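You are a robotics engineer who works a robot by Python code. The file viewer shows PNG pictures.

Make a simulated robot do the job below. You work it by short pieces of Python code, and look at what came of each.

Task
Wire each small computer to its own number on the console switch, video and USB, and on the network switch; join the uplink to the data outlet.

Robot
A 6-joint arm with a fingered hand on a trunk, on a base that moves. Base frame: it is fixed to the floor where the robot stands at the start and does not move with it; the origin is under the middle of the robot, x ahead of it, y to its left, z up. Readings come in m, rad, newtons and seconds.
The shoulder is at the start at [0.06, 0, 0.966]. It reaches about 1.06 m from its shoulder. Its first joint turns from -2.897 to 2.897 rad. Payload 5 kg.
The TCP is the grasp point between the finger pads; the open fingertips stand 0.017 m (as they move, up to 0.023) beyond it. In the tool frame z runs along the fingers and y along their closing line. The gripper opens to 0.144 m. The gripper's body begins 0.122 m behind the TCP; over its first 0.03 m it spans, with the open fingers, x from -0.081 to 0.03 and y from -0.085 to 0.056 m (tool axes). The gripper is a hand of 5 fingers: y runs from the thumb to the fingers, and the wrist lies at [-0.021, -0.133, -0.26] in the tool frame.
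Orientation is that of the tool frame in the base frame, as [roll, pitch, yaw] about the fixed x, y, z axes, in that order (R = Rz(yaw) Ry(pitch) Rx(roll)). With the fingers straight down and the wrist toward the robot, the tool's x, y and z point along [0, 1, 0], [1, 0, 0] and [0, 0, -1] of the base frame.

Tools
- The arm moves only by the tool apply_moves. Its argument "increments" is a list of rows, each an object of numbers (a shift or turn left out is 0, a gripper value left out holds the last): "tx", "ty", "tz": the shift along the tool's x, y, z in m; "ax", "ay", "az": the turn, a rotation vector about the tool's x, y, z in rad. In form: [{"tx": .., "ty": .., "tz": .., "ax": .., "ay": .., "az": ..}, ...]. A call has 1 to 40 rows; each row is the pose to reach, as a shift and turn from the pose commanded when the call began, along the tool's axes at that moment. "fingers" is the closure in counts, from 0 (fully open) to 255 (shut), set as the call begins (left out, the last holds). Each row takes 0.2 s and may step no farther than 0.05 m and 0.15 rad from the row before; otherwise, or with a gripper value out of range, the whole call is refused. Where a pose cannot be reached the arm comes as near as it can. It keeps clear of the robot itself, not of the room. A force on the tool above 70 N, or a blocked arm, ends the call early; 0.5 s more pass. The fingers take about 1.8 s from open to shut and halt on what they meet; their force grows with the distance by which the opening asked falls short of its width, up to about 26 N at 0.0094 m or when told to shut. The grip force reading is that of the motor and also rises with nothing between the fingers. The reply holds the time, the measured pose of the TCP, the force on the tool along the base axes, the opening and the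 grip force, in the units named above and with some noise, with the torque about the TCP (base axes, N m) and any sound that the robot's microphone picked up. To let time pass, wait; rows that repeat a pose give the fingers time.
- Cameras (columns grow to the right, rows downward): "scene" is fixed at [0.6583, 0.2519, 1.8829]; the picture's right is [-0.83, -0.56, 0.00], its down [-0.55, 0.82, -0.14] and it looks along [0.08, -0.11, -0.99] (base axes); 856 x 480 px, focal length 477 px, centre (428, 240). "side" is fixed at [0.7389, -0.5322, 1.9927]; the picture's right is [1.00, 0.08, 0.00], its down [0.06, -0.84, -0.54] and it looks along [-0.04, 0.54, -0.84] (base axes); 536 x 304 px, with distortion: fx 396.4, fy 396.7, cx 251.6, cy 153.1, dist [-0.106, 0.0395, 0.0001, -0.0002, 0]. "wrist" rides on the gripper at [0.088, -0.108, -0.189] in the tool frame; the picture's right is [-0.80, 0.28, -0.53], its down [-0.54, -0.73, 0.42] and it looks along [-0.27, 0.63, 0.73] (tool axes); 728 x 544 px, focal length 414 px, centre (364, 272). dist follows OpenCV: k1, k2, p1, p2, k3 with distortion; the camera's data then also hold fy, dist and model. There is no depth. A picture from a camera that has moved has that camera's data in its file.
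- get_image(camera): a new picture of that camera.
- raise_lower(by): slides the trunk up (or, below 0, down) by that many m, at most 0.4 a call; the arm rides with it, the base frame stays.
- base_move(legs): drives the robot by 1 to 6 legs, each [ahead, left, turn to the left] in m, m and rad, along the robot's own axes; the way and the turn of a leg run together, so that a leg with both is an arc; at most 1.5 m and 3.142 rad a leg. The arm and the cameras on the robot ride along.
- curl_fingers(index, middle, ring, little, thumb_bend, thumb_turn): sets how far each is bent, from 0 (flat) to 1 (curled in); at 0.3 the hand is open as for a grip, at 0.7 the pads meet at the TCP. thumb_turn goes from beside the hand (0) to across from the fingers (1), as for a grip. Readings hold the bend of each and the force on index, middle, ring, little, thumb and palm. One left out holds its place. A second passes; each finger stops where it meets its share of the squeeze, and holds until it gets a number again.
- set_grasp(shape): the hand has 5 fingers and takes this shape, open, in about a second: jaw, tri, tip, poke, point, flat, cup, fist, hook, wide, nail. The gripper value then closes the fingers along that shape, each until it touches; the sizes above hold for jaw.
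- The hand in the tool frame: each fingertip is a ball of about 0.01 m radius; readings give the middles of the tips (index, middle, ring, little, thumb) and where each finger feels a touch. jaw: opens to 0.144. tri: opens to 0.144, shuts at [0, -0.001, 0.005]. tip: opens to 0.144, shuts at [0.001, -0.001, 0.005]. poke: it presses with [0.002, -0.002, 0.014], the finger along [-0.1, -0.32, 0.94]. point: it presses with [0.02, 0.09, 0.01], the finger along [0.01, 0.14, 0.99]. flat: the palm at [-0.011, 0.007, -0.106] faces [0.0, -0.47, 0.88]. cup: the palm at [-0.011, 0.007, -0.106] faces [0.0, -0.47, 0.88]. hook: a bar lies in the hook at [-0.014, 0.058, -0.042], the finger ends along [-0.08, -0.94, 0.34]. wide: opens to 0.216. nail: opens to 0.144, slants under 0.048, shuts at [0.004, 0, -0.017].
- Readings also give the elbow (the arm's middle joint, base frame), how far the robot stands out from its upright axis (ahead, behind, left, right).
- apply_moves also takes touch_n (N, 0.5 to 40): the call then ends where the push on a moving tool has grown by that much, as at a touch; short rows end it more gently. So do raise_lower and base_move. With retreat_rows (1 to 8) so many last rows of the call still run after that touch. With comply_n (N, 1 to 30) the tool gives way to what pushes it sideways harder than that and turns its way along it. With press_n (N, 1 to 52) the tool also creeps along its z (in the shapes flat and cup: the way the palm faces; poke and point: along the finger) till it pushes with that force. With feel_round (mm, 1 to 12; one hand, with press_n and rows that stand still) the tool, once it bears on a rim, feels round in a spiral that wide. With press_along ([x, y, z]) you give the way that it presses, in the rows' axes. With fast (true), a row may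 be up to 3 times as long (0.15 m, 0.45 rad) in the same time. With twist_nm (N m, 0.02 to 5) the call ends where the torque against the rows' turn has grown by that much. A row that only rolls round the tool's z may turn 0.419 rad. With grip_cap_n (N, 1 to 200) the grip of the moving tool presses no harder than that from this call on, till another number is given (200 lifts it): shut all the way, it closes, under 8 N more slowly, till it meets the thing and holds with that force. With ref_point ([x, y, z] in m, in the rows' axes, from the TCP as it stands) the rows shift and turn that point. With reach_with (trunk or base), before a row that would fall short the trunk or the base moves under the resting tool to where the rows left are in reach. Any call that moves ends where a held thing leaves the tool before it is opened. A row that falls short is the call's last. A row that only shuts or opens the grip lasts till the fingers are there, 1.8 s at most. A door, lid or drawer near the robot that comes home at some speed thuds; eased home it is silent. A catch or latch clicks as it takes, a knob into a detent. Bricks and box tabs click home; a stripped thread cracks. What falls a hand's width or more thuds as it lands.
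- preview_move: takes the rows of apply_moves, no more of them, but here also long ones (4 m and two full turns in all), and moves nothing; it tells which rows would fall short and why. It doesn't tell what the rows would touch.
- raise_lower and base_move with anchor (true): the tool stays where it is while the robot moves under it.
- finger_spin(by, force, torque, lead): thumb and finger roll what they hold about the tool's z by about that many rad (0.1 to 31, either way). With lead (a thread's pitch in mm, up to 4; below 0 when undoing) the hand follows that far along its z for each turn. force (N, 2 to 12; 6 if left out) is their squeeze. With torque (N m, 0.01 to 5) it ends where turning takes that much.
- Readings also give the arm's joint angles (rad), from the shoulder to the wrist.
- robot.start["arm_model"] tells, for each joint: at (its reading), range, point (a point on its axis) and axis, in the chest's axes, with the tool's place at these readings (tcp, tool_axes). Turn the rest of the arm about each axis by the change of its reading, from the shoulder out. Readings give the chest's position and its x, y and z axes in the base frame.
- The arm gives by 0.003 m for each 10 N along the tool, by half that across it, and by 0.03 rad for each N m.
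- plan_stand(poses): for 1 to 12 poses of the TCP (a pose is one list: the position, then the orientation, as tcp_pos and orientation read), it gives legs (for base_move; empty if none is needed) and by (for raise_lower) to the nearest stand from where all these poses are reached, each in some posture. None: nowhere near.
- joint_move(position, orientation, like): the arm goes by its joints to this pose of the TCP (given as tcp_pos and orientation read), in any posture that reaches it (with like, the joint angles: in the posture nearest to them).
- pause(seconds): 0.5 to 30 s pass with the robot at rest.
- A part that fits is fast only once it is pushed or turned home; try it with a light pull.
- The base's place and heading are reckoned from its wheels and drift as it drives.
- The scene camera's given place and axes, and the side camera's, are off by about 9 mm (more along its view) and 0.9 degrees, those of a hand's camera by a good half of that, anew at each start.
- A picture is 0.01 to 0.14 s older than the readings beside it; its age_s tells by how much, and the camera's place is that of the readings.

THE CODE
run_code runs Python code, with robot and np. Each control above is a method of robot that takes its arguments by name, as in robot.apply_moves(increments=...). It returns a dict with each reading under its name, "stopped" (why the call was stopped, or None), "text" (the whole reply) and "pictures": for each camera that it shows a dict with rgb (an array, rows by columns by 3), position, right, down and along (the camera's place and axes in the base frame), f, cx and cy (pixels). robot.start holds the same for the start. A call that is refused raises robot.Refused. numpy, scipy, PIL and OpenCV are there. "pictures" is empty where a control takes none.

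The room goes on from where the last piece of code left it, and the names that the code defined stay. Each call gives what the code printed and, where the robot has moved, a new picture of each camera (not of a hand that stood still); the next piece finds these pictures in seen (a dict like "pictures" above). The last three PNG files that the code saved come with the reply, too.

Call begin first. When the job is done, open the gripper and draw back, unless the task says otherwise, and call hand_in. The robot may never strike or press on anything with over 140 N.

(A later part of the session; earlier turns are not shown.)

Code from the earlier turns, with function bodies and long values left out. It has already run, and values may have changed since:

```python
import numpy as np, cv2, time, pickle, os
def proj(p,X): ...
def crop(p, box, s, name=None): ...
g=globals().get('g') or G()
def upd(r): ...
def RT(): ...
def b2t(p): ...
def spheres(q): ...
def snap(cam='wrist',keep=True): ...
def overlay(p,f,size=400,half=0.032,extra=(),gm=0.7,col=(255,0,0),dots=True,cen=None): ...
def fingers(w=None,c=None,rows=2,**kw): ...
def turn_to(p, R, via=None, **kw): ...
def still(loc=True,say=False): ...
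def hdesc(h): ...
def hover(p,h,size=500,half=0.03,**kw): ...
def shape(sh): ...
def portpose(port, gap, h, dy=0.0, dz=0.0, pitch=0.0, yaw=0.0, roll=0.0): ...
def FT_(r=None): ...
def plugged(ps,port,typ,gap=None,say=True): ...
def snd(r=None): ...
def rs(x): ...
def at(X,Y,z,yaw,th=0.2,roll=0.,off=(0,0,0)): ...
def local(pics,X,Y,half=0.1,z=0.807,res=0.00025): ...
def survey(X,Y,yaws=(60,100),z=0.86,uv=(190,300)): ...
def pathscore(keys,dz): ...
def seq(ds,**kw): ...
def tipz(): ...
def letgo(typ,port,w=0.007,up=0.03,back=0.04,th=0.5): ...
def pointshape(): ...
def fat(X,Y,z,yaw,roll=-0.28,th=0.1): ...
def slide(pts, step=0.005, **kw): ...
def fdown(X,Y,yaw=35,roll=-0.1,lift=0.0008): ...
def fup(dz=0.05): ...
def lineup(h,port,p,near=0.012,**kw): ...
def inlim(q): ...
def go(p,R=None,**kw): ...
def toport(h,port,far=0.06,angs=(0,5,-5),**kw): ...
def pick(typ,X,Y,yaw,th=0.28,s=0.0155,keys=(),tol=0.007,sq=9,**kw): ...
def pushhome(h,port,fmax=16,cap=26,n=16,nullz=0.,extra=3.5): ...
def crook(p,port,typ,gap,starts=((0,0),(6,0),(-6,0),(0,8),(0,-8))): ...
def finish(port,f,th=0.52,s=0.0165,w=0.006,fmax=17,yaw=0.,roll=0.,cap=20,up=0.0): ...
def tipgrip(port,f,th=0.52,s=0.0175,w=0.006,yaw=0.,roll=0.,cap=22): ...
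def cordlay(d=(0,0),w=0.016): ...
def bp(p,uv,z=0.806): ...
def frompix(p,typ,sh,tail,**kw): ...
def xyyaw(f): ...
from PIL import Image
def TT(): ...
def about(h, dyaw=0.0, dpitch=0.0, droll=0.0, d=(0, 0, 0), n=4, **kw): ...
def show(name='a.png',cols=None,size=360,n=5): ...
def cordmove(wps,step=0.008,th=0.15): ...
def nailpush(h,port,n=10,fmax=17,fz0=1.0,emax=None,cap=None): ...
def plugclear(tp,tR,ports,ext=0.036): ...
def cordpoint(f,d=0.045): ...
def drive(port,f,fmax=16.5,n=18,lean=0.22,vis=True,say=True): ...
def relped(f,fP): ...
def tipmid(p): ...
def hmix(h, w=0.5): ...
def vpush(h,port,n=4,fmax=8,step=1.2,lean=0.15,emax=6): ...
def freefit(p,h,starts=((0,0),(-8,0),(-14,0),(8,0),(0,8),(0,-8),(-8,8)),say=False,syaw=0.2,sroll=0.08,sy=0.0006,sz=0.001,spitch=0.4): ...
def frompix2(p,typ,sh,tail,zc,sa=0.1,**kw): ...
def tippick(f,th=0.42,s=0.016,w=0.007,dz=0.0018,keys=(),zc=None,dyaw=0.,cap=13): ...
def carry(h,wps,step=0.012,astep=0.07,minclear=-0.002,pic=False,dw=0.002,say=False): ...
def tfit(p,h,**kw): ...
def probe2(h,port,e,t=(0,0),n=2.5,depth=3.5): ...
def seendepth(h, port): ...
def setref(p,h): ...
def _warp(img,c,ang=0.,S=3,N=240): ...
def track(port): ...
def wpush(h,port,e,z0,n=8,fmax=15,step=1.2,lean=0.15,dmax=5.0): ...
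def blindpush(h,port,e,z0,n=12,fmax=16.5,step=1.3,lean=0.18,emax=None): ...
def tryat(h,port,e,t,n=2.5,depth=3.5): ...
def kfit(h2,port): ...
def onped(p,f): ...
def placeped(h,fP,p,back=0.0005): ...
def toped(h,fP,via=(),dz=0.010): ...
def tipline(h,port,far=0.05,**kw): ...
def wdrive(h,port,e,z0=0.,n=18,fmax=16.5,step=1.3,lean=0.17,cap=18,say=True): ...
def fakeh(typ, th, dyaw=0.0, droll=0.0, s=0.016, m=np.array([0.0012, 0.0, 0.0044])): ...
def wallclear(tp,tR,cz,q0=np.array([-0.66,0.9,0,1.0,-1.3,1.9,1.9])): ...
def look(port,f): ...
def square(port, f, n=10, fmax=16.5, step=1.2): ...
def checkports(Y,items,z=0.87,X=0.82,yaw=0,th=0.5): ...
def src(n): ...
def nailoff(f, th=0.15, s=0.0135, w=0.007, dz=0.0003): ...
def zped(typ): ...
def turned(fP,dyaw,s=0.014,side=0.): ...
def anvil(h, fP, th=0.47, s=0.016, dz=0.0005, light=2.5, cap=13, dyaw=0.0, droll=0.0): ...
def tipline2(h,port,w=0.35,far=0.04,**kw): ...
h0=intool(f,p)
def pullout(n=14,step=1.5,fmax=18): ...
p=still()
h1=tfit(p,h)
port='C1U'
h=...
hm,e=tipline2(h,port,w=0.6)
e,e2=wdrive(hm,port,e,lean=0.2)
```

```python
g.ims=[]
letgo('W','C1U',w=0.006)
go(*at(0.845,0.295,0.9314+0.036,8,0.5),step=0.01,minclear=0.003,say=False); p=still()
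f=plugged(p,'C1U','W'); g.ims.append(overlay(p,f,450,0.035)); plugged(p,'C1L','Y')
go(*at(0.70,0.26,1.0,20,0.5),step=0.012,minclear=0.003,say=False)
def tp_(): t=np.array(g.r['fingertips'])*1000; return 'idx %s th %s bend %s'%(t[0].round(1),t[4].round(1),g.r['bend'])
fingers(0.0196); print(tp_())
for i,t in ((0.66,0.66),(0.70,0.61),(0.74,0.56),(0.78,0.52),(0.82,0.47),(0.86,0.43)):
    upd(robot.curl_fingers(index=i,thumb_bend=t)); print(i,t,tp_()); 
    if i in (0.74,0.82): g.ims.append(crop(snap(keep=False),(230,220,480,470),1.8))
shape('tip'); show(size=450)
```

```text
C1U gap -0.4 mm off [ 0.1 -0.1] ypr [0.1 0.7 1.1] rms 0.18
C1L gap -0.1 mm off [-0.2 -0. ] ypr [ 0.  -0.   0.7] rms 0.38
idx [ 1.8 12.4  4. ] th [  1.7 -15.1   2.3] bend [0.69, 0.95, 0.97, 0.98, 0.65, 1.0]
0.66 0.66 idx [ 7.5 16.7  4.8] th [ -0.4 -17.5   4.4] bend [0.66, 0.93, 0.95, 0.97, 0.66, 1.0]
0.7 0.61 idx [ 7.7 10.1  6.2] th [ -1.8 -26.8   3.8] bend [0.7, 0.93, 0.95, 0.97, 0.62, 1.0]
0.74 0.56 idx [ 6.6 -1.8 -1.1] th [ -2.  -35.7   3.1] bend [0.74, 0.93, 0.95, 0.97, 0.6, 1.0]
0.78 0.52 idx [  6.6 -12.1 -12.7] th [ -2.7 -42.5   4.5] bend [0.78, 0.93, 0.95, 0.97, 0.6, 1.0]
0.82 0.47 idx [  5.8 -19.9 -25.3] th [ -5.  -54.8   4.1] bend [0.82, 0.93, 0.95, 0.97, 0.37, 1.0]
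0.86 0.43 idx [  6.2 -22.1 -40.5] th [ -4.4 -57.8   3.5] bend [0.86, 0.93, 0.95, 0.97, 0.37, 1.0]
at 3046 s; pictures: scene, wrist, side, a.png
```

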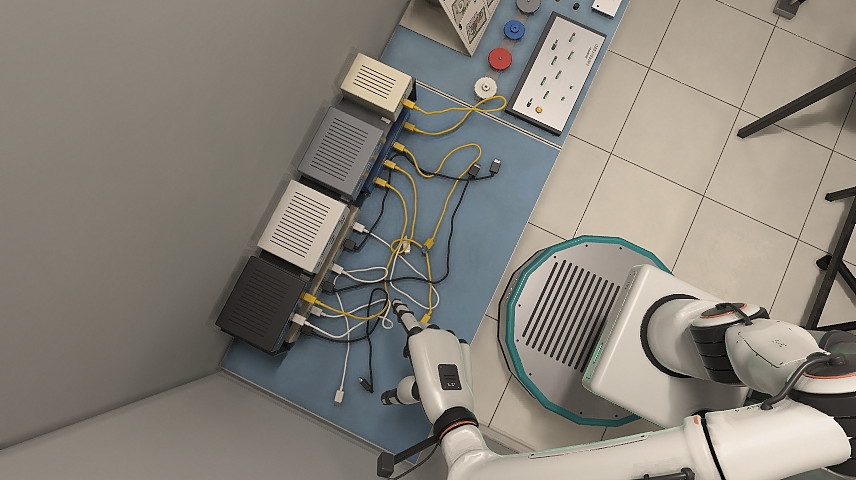

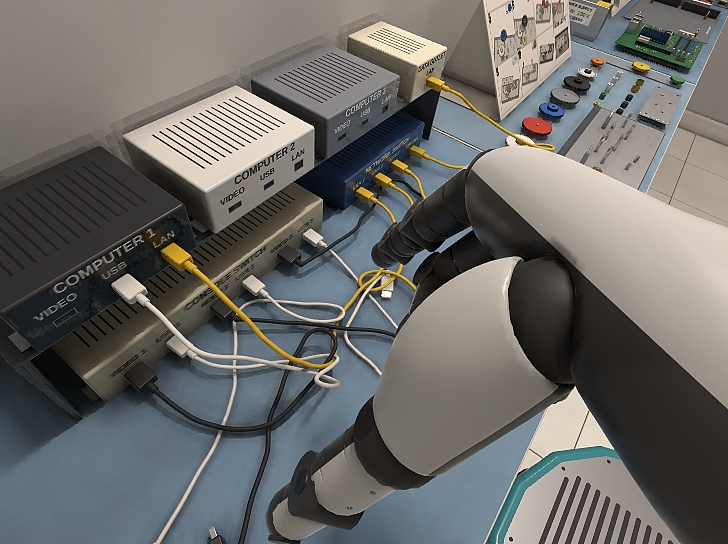

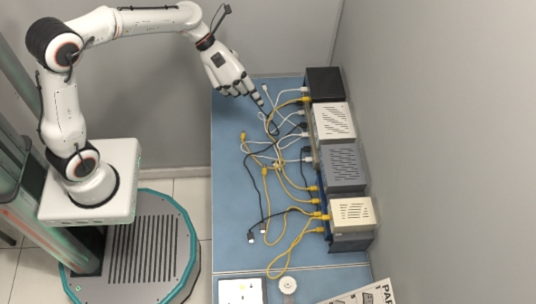

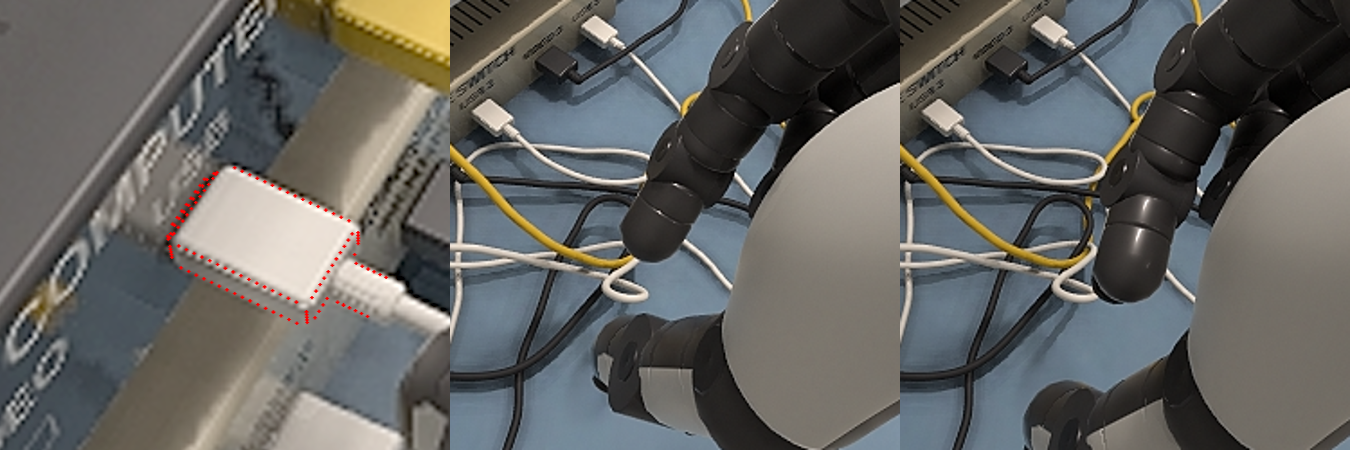

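```python
def ext():
    x,y,hd=g.r['robot x, y, heading']; o=np.array([x,y,0]); A=np.array([np.cos(hd),np.sin(hd),0]); L=np.array([-np.sin(hd),np.cos(hd),0]); S=spheres(g.q)
    a=max(((c-o)@A+r,n) for c,r,n in S); l=max(((c-o)@L+r,n) for c,r,n in S); j6=[c for c,r,n in S if n=='j6'][0]
    return 'reads %s model ahead %.3f %s left %.3f %s | j6 centre left %.3f benchY %.3f'%(g.r['stands out'],a[0],a[1][:12],l[0],l[1][:12],(j6-o)@L,b2t(j6)[1])
print(b2t(np.array([0.1159,0.0077,0])),np.arctan2(RT()[1,0],RT()[0,0]))
fingers(0.02); print(ext())
for X,Y,z,yw,th in ((0.80,0.29,1.0,5,0.55),(0.80,0.29,1.0,5,0.9),(0.80,0.29,1.0,12,1.2)):
    go(*at(X,Y,z,yw,th),step=0.012,astep=0.06,minclear=0.005,say=False); upd(robot.pause(seconds=0.5)); print(ext(),g.q.round(2))
p=snap('scene'); j6=[c for c,r,n in spheres(g.q) if n=='j6'][0]; print(proj(p,j6[None]))
```

```text
[ 0.1144 -0.0093  0.    ] 0.1463958671550775
reads [0.604, 0.319, 0.415, 0.319] model ahead 0.600 hand(0.003,  left 0.401 hand(0.088,  | j6 centre left 0.347 benchY 0.336
reads [0.699, 0.319, 0.49, 0.319] model ahead 0.695 hand(0, 0.01 left 0.469 j6 | j6 centre left 0.421 benchY 0.410 [-0.75  0.56  0.    1.38 -1.33  1.63  2.19]
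reads [0.701, 0.319, 0.477, 0.319] model ahead 0.694 hand(0, 0.01 left 0.461 j6 | j6 centre left 0.413 benchY 0.402 [-0.82  0.49  0.    1.66 -1.58  1.46  2.76]
Traceback (most recent call last):
  File "code327", line 8, in <module>
    go(*at(X,Y,z,yw,th),step=0.012,astep=0.06,minclear=0.005,say=False); upd(robot.pause(seconds=0.5)); print(ext(),g.q.round(2))
    ~~^^^^^^^^^^^^^^^^^^^^^^^^^^^^^^^^^^^^^^^^^^^^^^^^^^^^^^^^^^^^^^^^^
RuntimeError: path not ok {'q': array([-0.8313,  0.4792,  0.    ,  1.8931, -1.9483,  1.3846,  3.2775]), 'err': 0.0, 'lim': -0.275, 'jump': 0.089, 'clear': (np.float64(0.0543), 'j6', 'left')}
at 3054 s; pictures: scene, wrist, side
```

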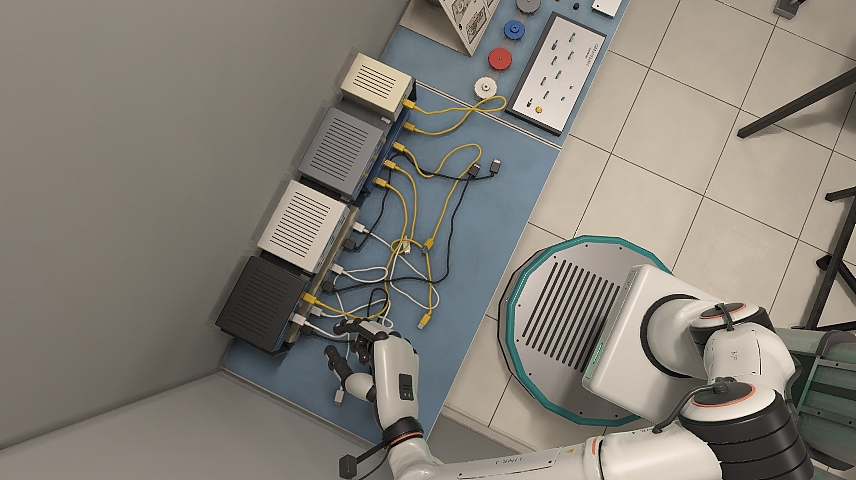

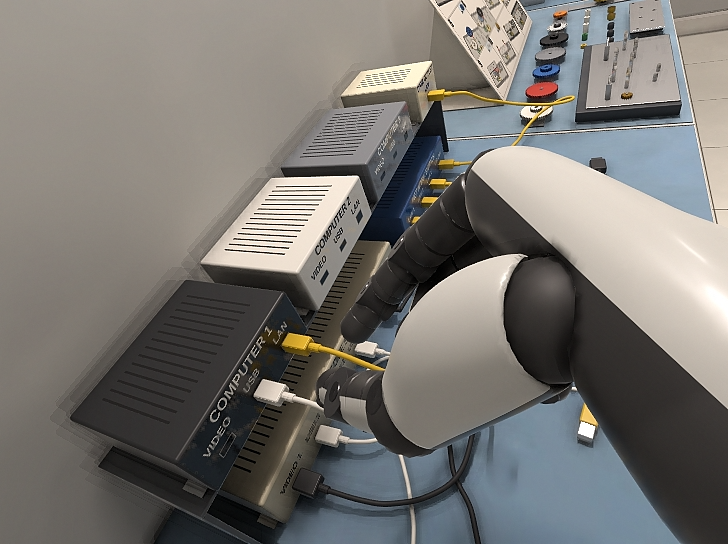

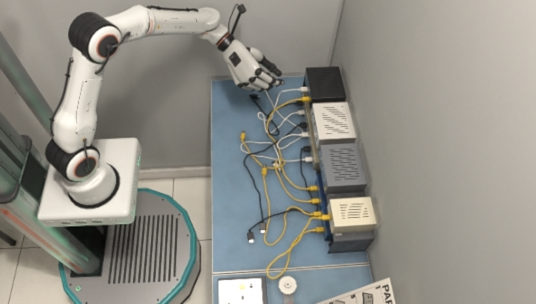

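```python
go(*at(0.68,0.27,1.0,40,0.4),step=0.012,astep=0.07,minclear=0.005,say=False)
pointshape()
for yw in (95,110,125,140):
    keys=[fat(0.70,0.405,0.86,yw,-0.1),fat(0.70,0.405,0.812,yw,-0.1),fat(0.715,0.345,0.812,yw,-0.1)]
    print(yw,[(z,round(pathscore(keys,z-g.cp[2]),2)) for z in (0.82,0.87,0.92,0.97,1.05)])
```

```text
95 [(0.82, 0.37), (0.87, np.float64(0.42)), (0.92, np.float64(0.33)), (0.97, np.float64(0.27)), (1.05, np.float64(0.29))]
110 [(0.82, np.float64(0.32)), (0.87, np.float64(0.17)), (0.92, np.float64(0.03)), (0.97, np.float64(-0.06)), (1.05, -0.0)]
125 [(0.82, np.float64(0.34)), (0.87, np.float64(0.2)), (0.92, np.float64(0.07)), (0.97, np.float64(-0.01)), (1.05, np.float64(-0.11))]
140 [(0.82, 0.39), (0.87, np.float64(0.3)), (0.92, np.float64(0.2)), (0.97, np.float64(0.1)), (1.05, np.float64(-0.06))]
at 3058 s; pictures: scene, wrist, side
```

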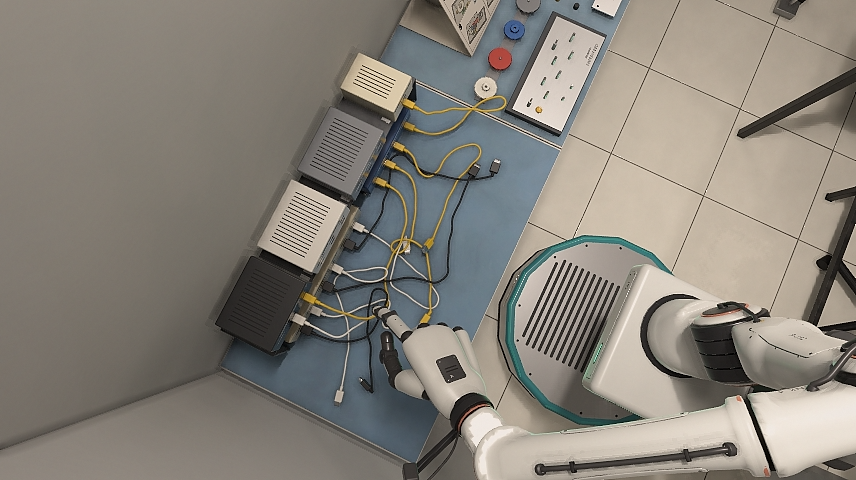

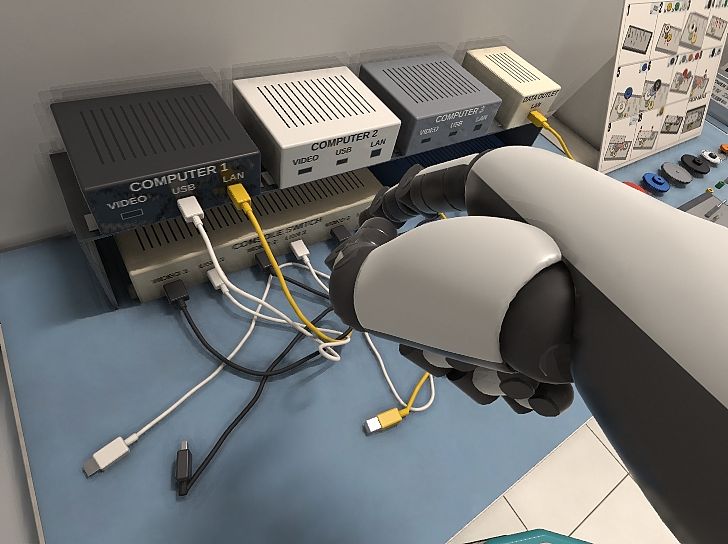

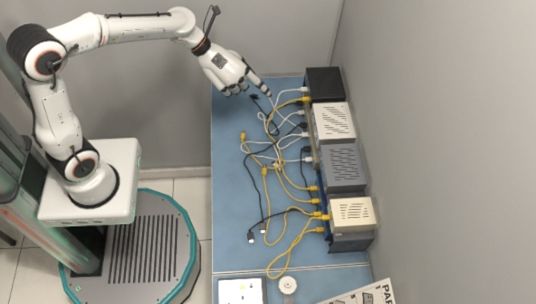

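```python
g.ims=[]
turn_to(*fat(0.69,0.40,1.08,100,-0.1),say=False,minclear=0.005)
upd(robot.raise_lower(by=float(0.87-g.cp[2])))
turn_to(*fat(0.69,0.405,0.87,100,-0.1),say=False,minclear=0.005); p=still()
Image.fromarray(local([p,snap('scene')],0.72,0.38,0.06,res=0.0002)).save('b.png'); g.ims.append(crop(p,(200,130,460,390),2)); show(size=520)
```

```text
at 3065 s; pictures: scene, wrist, side, b.png, a.png
```

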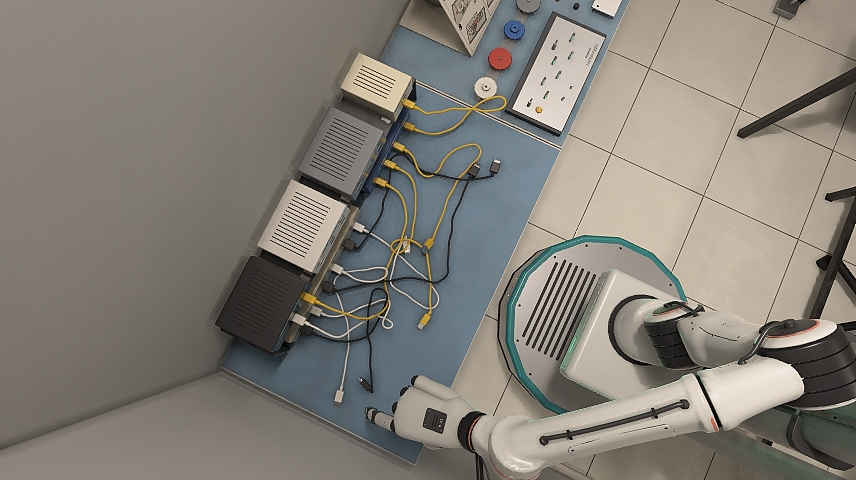

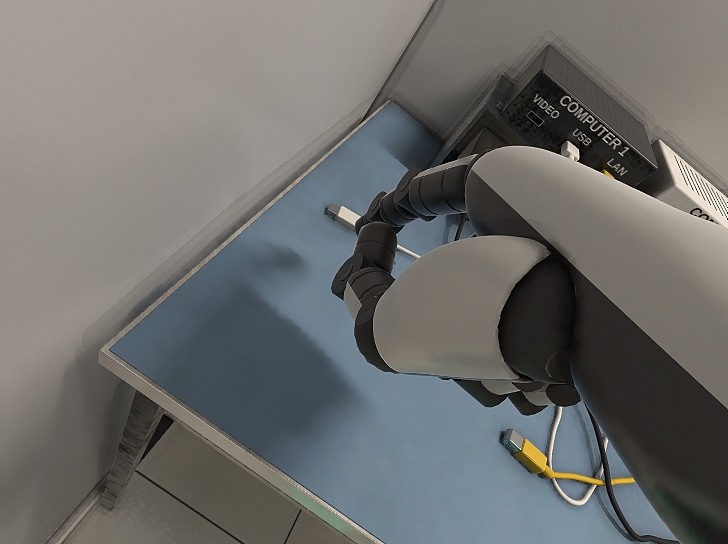

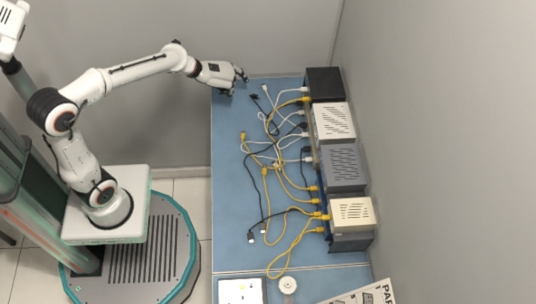

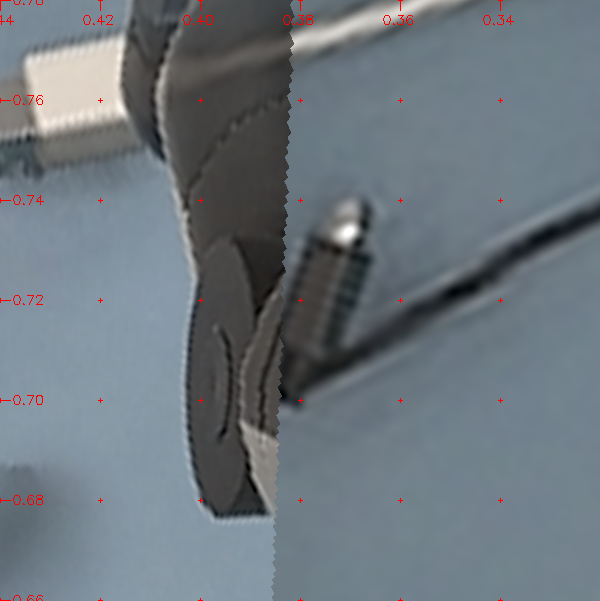

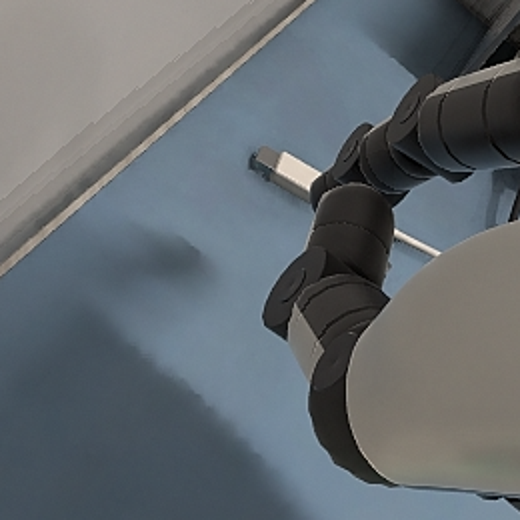

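```python
g.ims=[]
go(*fat(0.728,0.399,0.85,100,-0.1),step=0.008,minclear=0.003,say=False); go(*fat(0.728,0.399,0.818,100,-0.1),step=0.005,minclear=0.0,say=False,touch_n=3)
slide([(0.7205,0.374)],step=0.002); print(FT_().round(1)); slide([(0.722,0.385,0.825)]); fup(0.04)
go(g.p+RT()@[-0.03,0.0,0.02],minclear=0.003,say=False)
p=snap('scene'); Image.fromarray(local([p],0.72,0.36,0.07,res=0.0002)).save('a.png')
```

```text
[-0.3  0.2  2. ]
at 3075 s; pictures: scene, wrist, side, a.png
```

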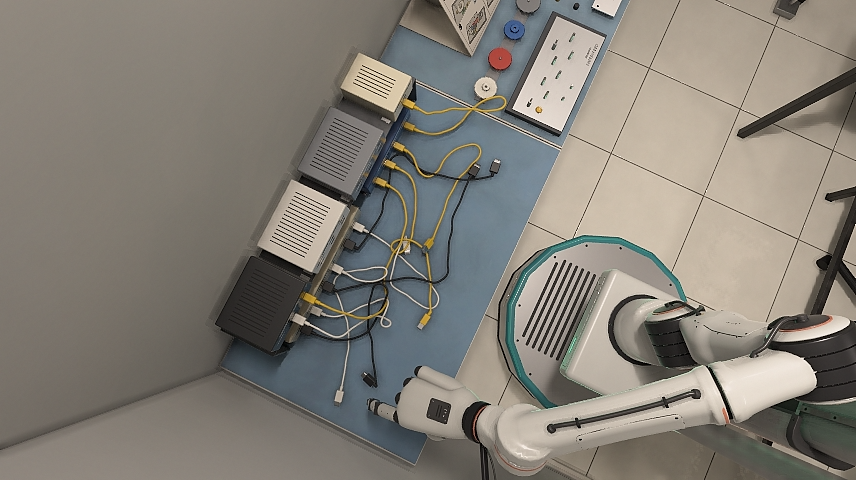

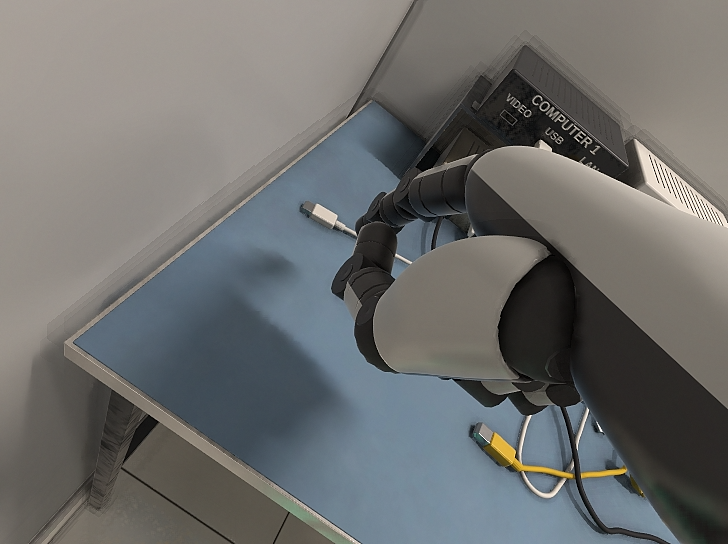

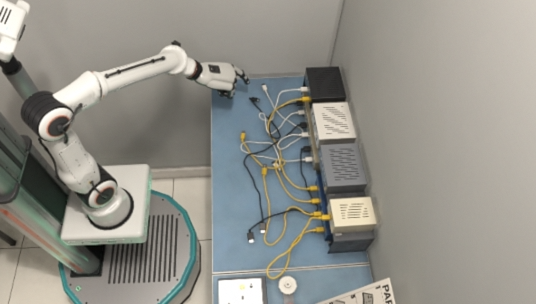

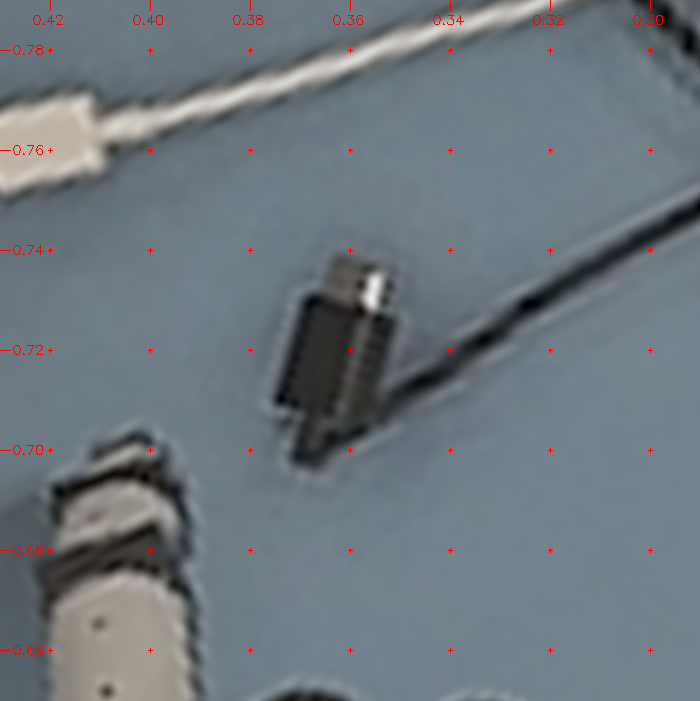

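```python
g.ims=[]
fdown(0.739,0.336,yaw=100)
slide([(0.712,0.322),(0.685,0.305),(0.665,0.29)],step=0.003); print(FT_().round(1)); slide([(0.671,0.289)]); fup(0.05)
shape('nail'); ps=survey(0.69,0.33,yaws=(90,),z=0.88,uv=(260,330)); Image.fromarray(local(ps,0.70,0.33,0.09,res=0.0002)).save('a.png')
```

```text
finger down [0.7385 0.3343 0.8091] [-0.7 -1.   1.8]
[ 0.1 -0.8  0.2]
at 3096 s; pictures: scene, wrist, side, a.png
```

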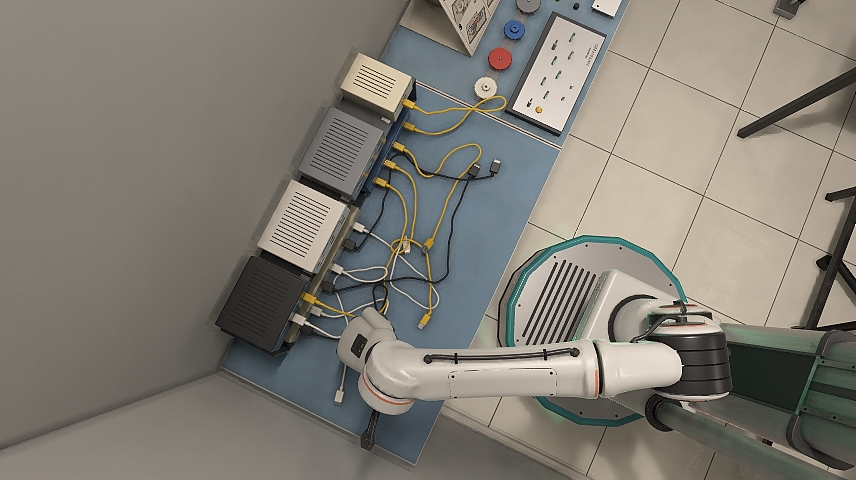

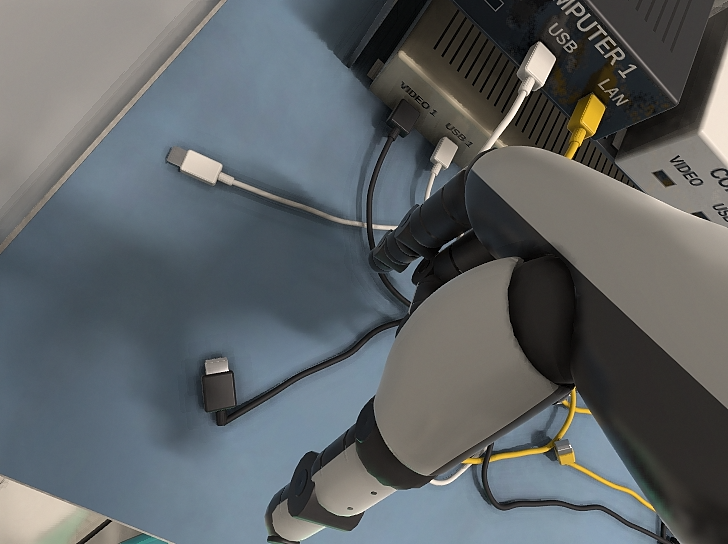

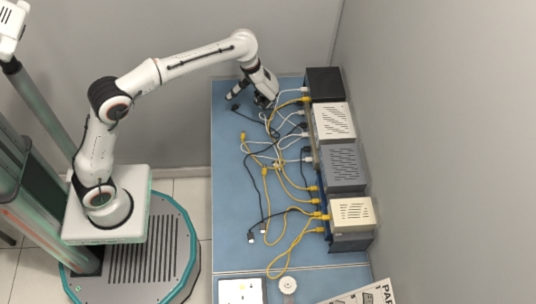

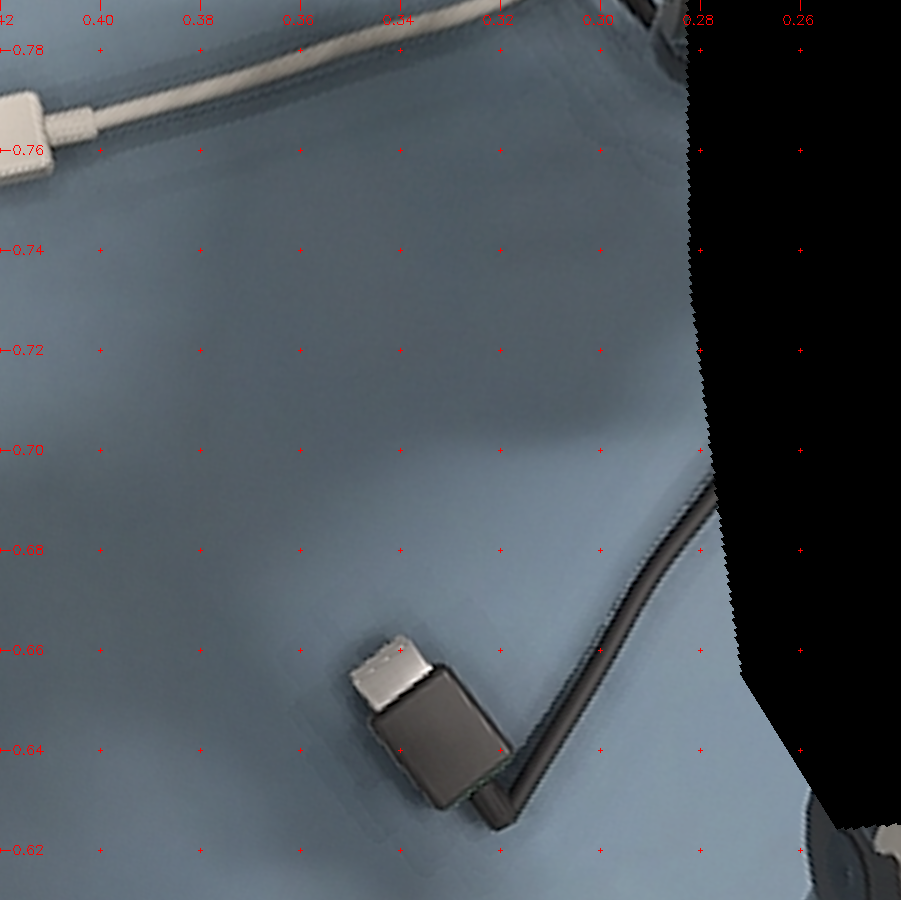

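```python
g.ims=[]
go(g.p+RT()@[-0.05,0,0.02],minclear=0.003,say=False); pointshape()
cen=np.array([0.626,0.319]); arc=lambda a,r=0.041:tuple(cen+r*np.array([np.cos(np.radians(a)),np.sin(np.radians(a))]))
for yw in (100,120,140,160):
    keys=[fat(*arc(0),0.86,yw,-0.1),fat(*arc(0),0.812,yw,-0.1),fat(*arc(90),0.812,yw,-0.1)]; print(yw,round(pathscore(keys,0),2))
```

```text
100 0.19
120 0.16
140 0.32
160 0.47
at 3100 s; pictures: scene, wrist, side
```

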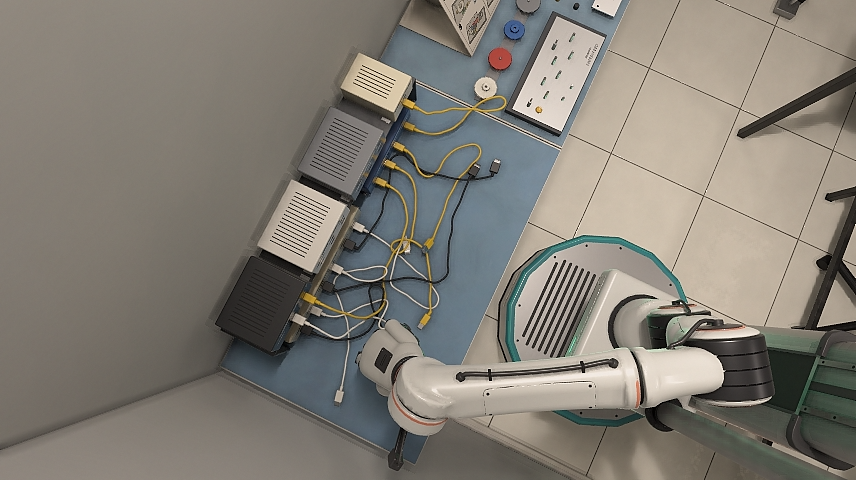

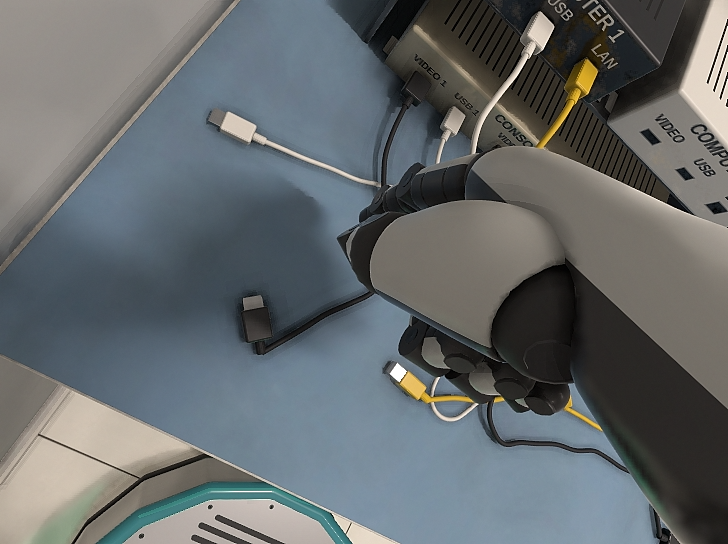

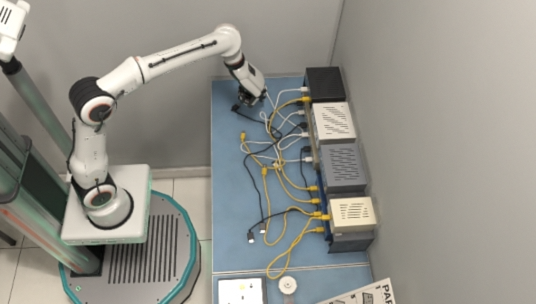

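```python
g.ims=[]
fdown(*arc(0,0.043),yaw=140)
slide([arc(a,0.038) for a in (15,35,55,75,95)],step=0.003); slide([arc(85,0.042)]); fup(0.06)
shape('nail'); fingers(0.03); ps=survey(0.62,0.34,yaws=(115,),z=0.88,uv=(290,335)); Image.fromarray(local(ps,0.65,0.33,0.09,res=0.0002)).save('a.png')
```

```text
finger down [0.6689 0.3204 0.8097] [0.2 0.1 1.1]
at 3124 s; pictures: scene, wrist, side, a.png
```

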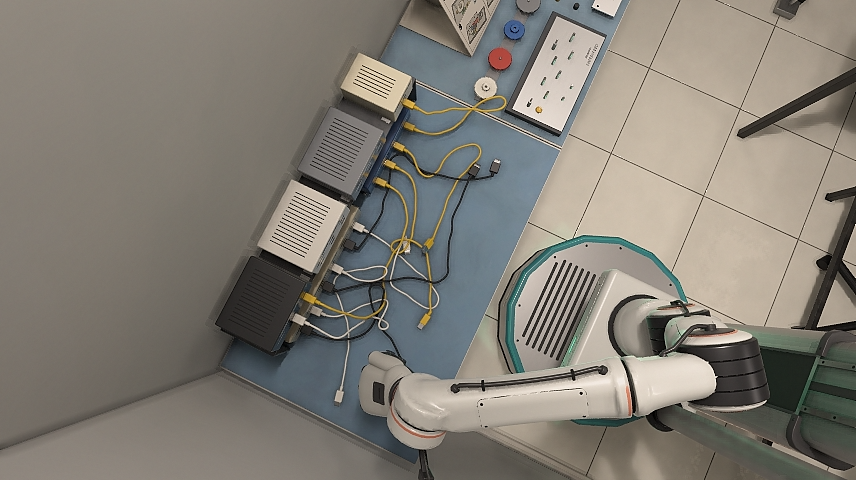

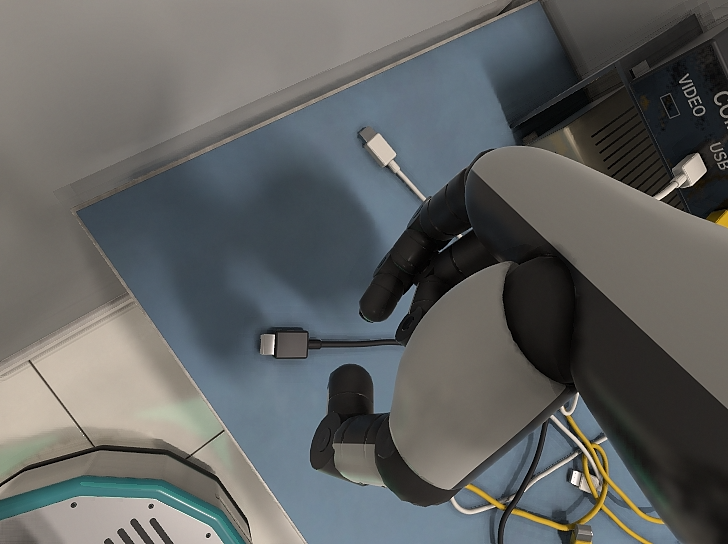

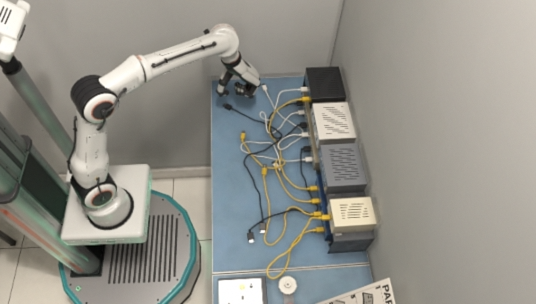

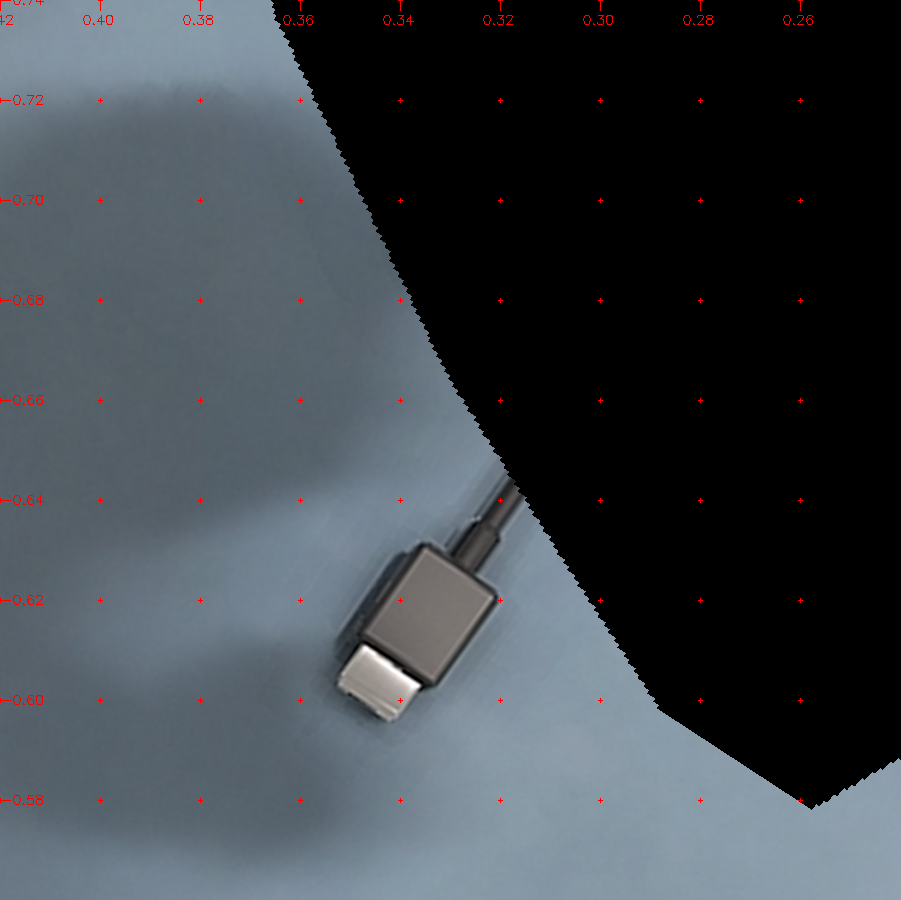

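```python
g.ims=[]
keys=[at(0.64,0.30,0.88,110,0.32),at(0.68,0.22,0.94,60,0.32),at(0.73,0.18,0.96,20,0.32),at(0.88,0.175,0.937,0,0.32)]
h=pick('K',0.607,0.341,148,th=0.32,s=0.0155,sq=9,keys=keys)
print(hdesc(h),tipz(),g.cp); show(size=400)
```

```text
trunk 0.28
hover K pos [0.6074 0.3419 0.8059] yaw/pitch/roll [144.1   0.7   0.3] n 1 rms 0.10 sd [0.17 0.21 0.29] moved 0.0010 0.07 edge 54 loc None w 0.0291
down t 3132.8 ballz [ 9.  10.8] touch-tip [[-6.5, -7.4, 8.6], [-5.4, 8.6, 10.9]] ff 1.9 1.7 F [-0.8  0.1  2.9] w 0.0276 [1.9, 0.1, 0.1, 0.0, 1.7, 0.0]
height fix -0.0004
open  K tilt 19.1 yaw 0.3 roll 0.3 pinch(mm) [-17.5   0.3   4.9] tip [26.9  0.4 -3.6] rms 0.07 sd [0.17 0.21 0.29 1.23 1.12 0.77]
shut  K tilt 20.6 yaw -1.4 roll 0.1 pinch(mm) [-17.8  -0.9   4.9] tip [26.8 -1.6 -2.9] rms 0.09 sd [0.26 0.32 0.42 1.57 1.28 0.87] 
 t 3135.4 ballz [ 9.8 11.7] touch-tip [[-1.0, -8.6, 1.5], [-0.5, 9.6, 2.4]] ff 5.9 5.3 F [ 0.2 -0.2  2. ] w 0.0154
held  K tilt 20.2 yaw -1.5 roll 0.2 pinch(mm) [-17.8  -1.    5. ] tip [26.8 -1.7 -3. ] rms 0.07 sd [0.26 0.42 0.6  1.64 1.22 0.81] ff 3.3 3.1 w 0.0157
t 3137.2 ballz [21.4 23.3] touch-tip [[-0.4, -8.6, 0.3], [0.3, 9.9, 2.1]] ff 3.3 3.1 F [ 0.2  0.4 -0.1] w 0.0157
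cap 26.0 t 3138.1 ballz [21.9 22.7] touch-tip [[-1.3, -6.9, 2.8], [-0.7, 8.8, 2.0]] ff 10.2 10.1 F [-0.2  0.  -0.2] w 0.0143
held  K tilt 19.6 yaw -2.0 roll -0.0 pinch(mm) [-18.2  -0.9   4.7] tip [27.5 -1.8 -3.4] rms 0.08 sd [0.28 0.42 0.62 1.5  1.44 0.87] ff 10.3 10.1 w 0.0143
K tilt 19.6 yaw -2.0 roll -0.0 pinch(mm) [-18.2  -0.9   4.7] tip [27.5 -1.8 -3.4] rms 0.08 sd [0.28 0.42 0.62 1.5  1.44 0.87] t 3138.6 ballz [21.9 22.7] touch-tip [[-2.0, -8.2, 2.4], [-0.8, 8.9, 1.6]] ff 10.3 10.1 F [ 0.  -0.6 -0.1] w 0.0143 [0.1179 0.0078 0.8697]
at 3139 s; pictures: scene, wrist, side, a.png
```

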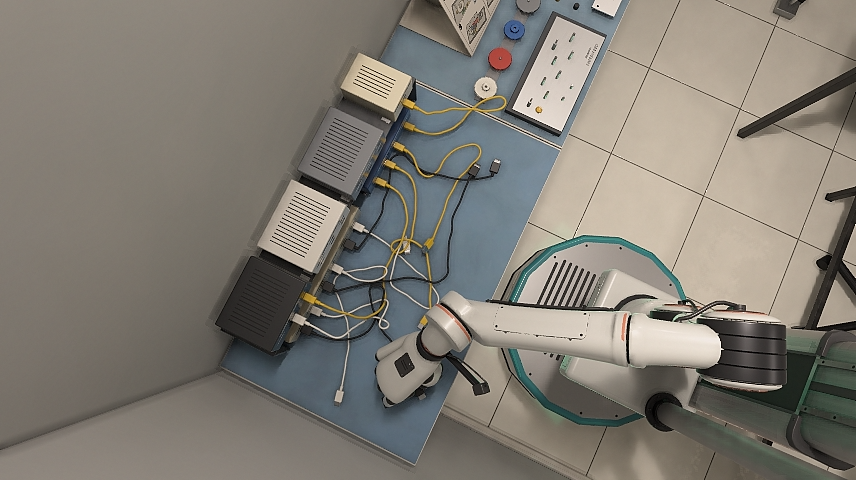

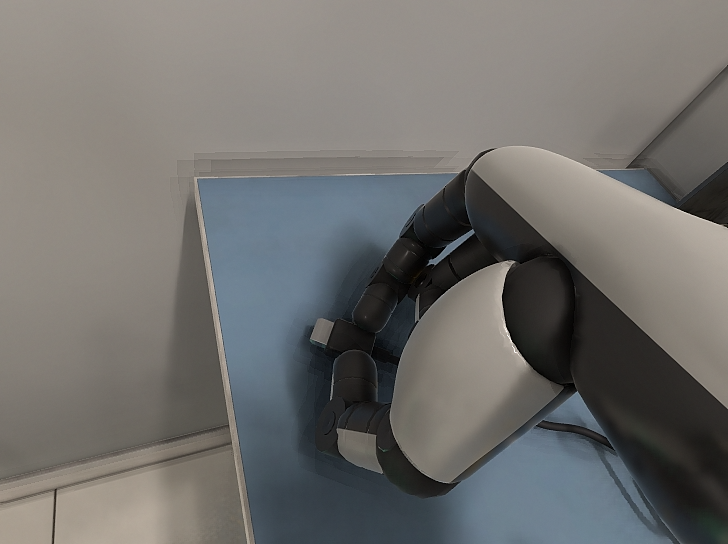

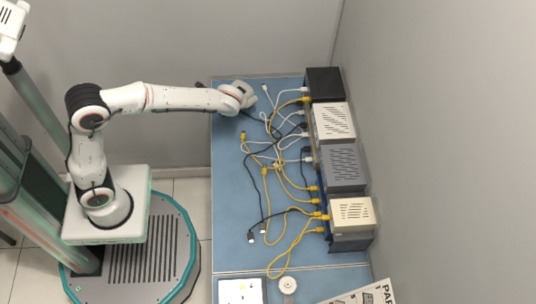

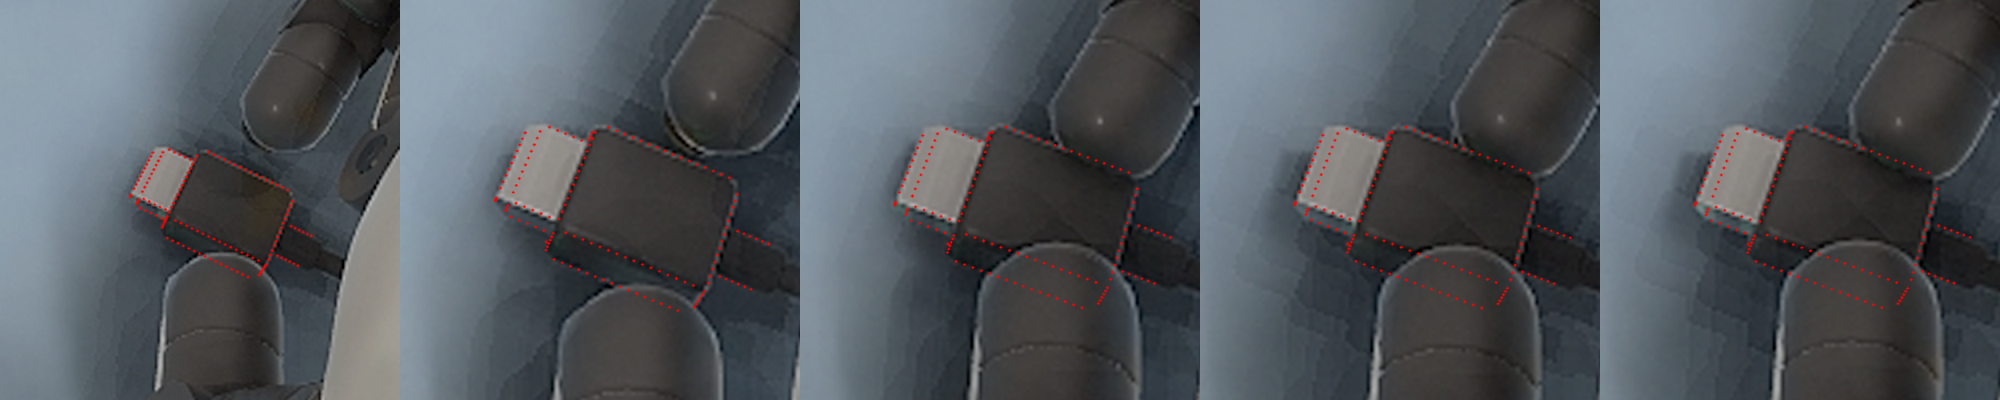

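```python
g.ims=[]; port='C2V'
fingers(c=255,rows=2,grip_cap_n=21); g.cap=21; print(tipz())
h=carry(h,[(0.612,0.335,0.85,140),(0.635,0.30,0.88,110),(0.67,0.23,0.93,60),(0.72,0.18,0.955,20),(0.80,0.175,0.94,2)],step=0.008,astep=0.05,say=True); print(g.lost)
if not g.lost:
    hm,e=tipline2(h,port,w=0.6)
show(size=450)
```

```text
t 3139.4 ballz [20.9 22.8] touch-tip [[-1.0, -6.4, 2.2], [-1.3, 8.8, 0.9]] ff 8.7 8.8 F [ 0.  -0.3 -0.3] w 0.0142
  [0.612, 0.335, 0.85, 140.0] t 3140.8 ballz [51.8 54.2] touch-tip [[-0.5, -9.0, 2.1], [-0.6, 8.4, 1.8]] ff 8.4 8.2 F [-0.1 -0.3  0.3] w 0.0138
  [0.635, 0.3, 0.88, 110.0] t 3143.3 ballz [81.4 84. ] touch-tip [[-0.4, -7.0, 2.5], [-1.9, 7.9, 2.8]] ff 9.4 9.1 F [0.9 0.4 0.5] w 0.0138
  [0.67, 0.23, 0.93, 60.0] t 3148.1 ballz [133.  135.6] touch-tip [[-1.5, -6.8, 2.3], [-1.2, 7.3, 3.2]] ff 8.7 8.5 F [ 0.9 -0.3  0. ] w 0.0136
  [0.72, 0.18, 0.955, 20.0] t 3151.4 ballz [155.6 158.3] touch-tip [[-0.7, -7.3, 1.7], [-1.2, 7.6, 3.1]] ff 8.5 8.4 F [ 0.2 -0.4  0.5] w 0.0139
  [0.8, 0.175, 0.94, 2.0] t 3154.9 ballz [143.6 145.6] touch-tip [[-0.9, -7.2, 2.8], [0.6, 8.7, 2.2]] ff 8.4 8.4 F [ 0.3  0.1 -0.2] w 0.014
False
far  K tilt 16.3 yaw -1.0 roll 1.1 pinch(mm) [-18.1  -1.6   5.4] tip [28.  -2.2 -4.2] rms 0.3
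line K tilt 14.7 yaw -1.3 roll 1.3 pinch(mm) [-18.2  -1.7   5.4] tip [28.4 -2.5 -4.8] rms 0.3 
 use K tilt 18.0 yaw -1.7 roll 0.4 pinch(mm) [-18.4  -1.1   4.9] tip [28.  -1.9 -3.8] [-14.   -0.1   1.2] [-0.2 -0.6  0.1] t 3159.7 ballz [136.  137.8] touch-tip [[-1.6, -7.5, 2.6], [-1.2, 8.6, 4.4]] ff 8.5 8.5 F [-0.1  0.1 -0.2] w 0.0135
  near [-4.6 -0.   0.9] [ 0.4  0.  -0.2] (9, 0.27, array([-0.4, -0.3, -0.3, -0.2,  0.2,  0.9]))
  near [-3.4 -0.  -0.3] [ 0.3  0.2 -0.2] (8, 0.33, array([-0.2, -0.6, -1.5,  0.1,  0.2,  0.8]))
at 3163 s; pictures: scene, wrist, side, a.png
```

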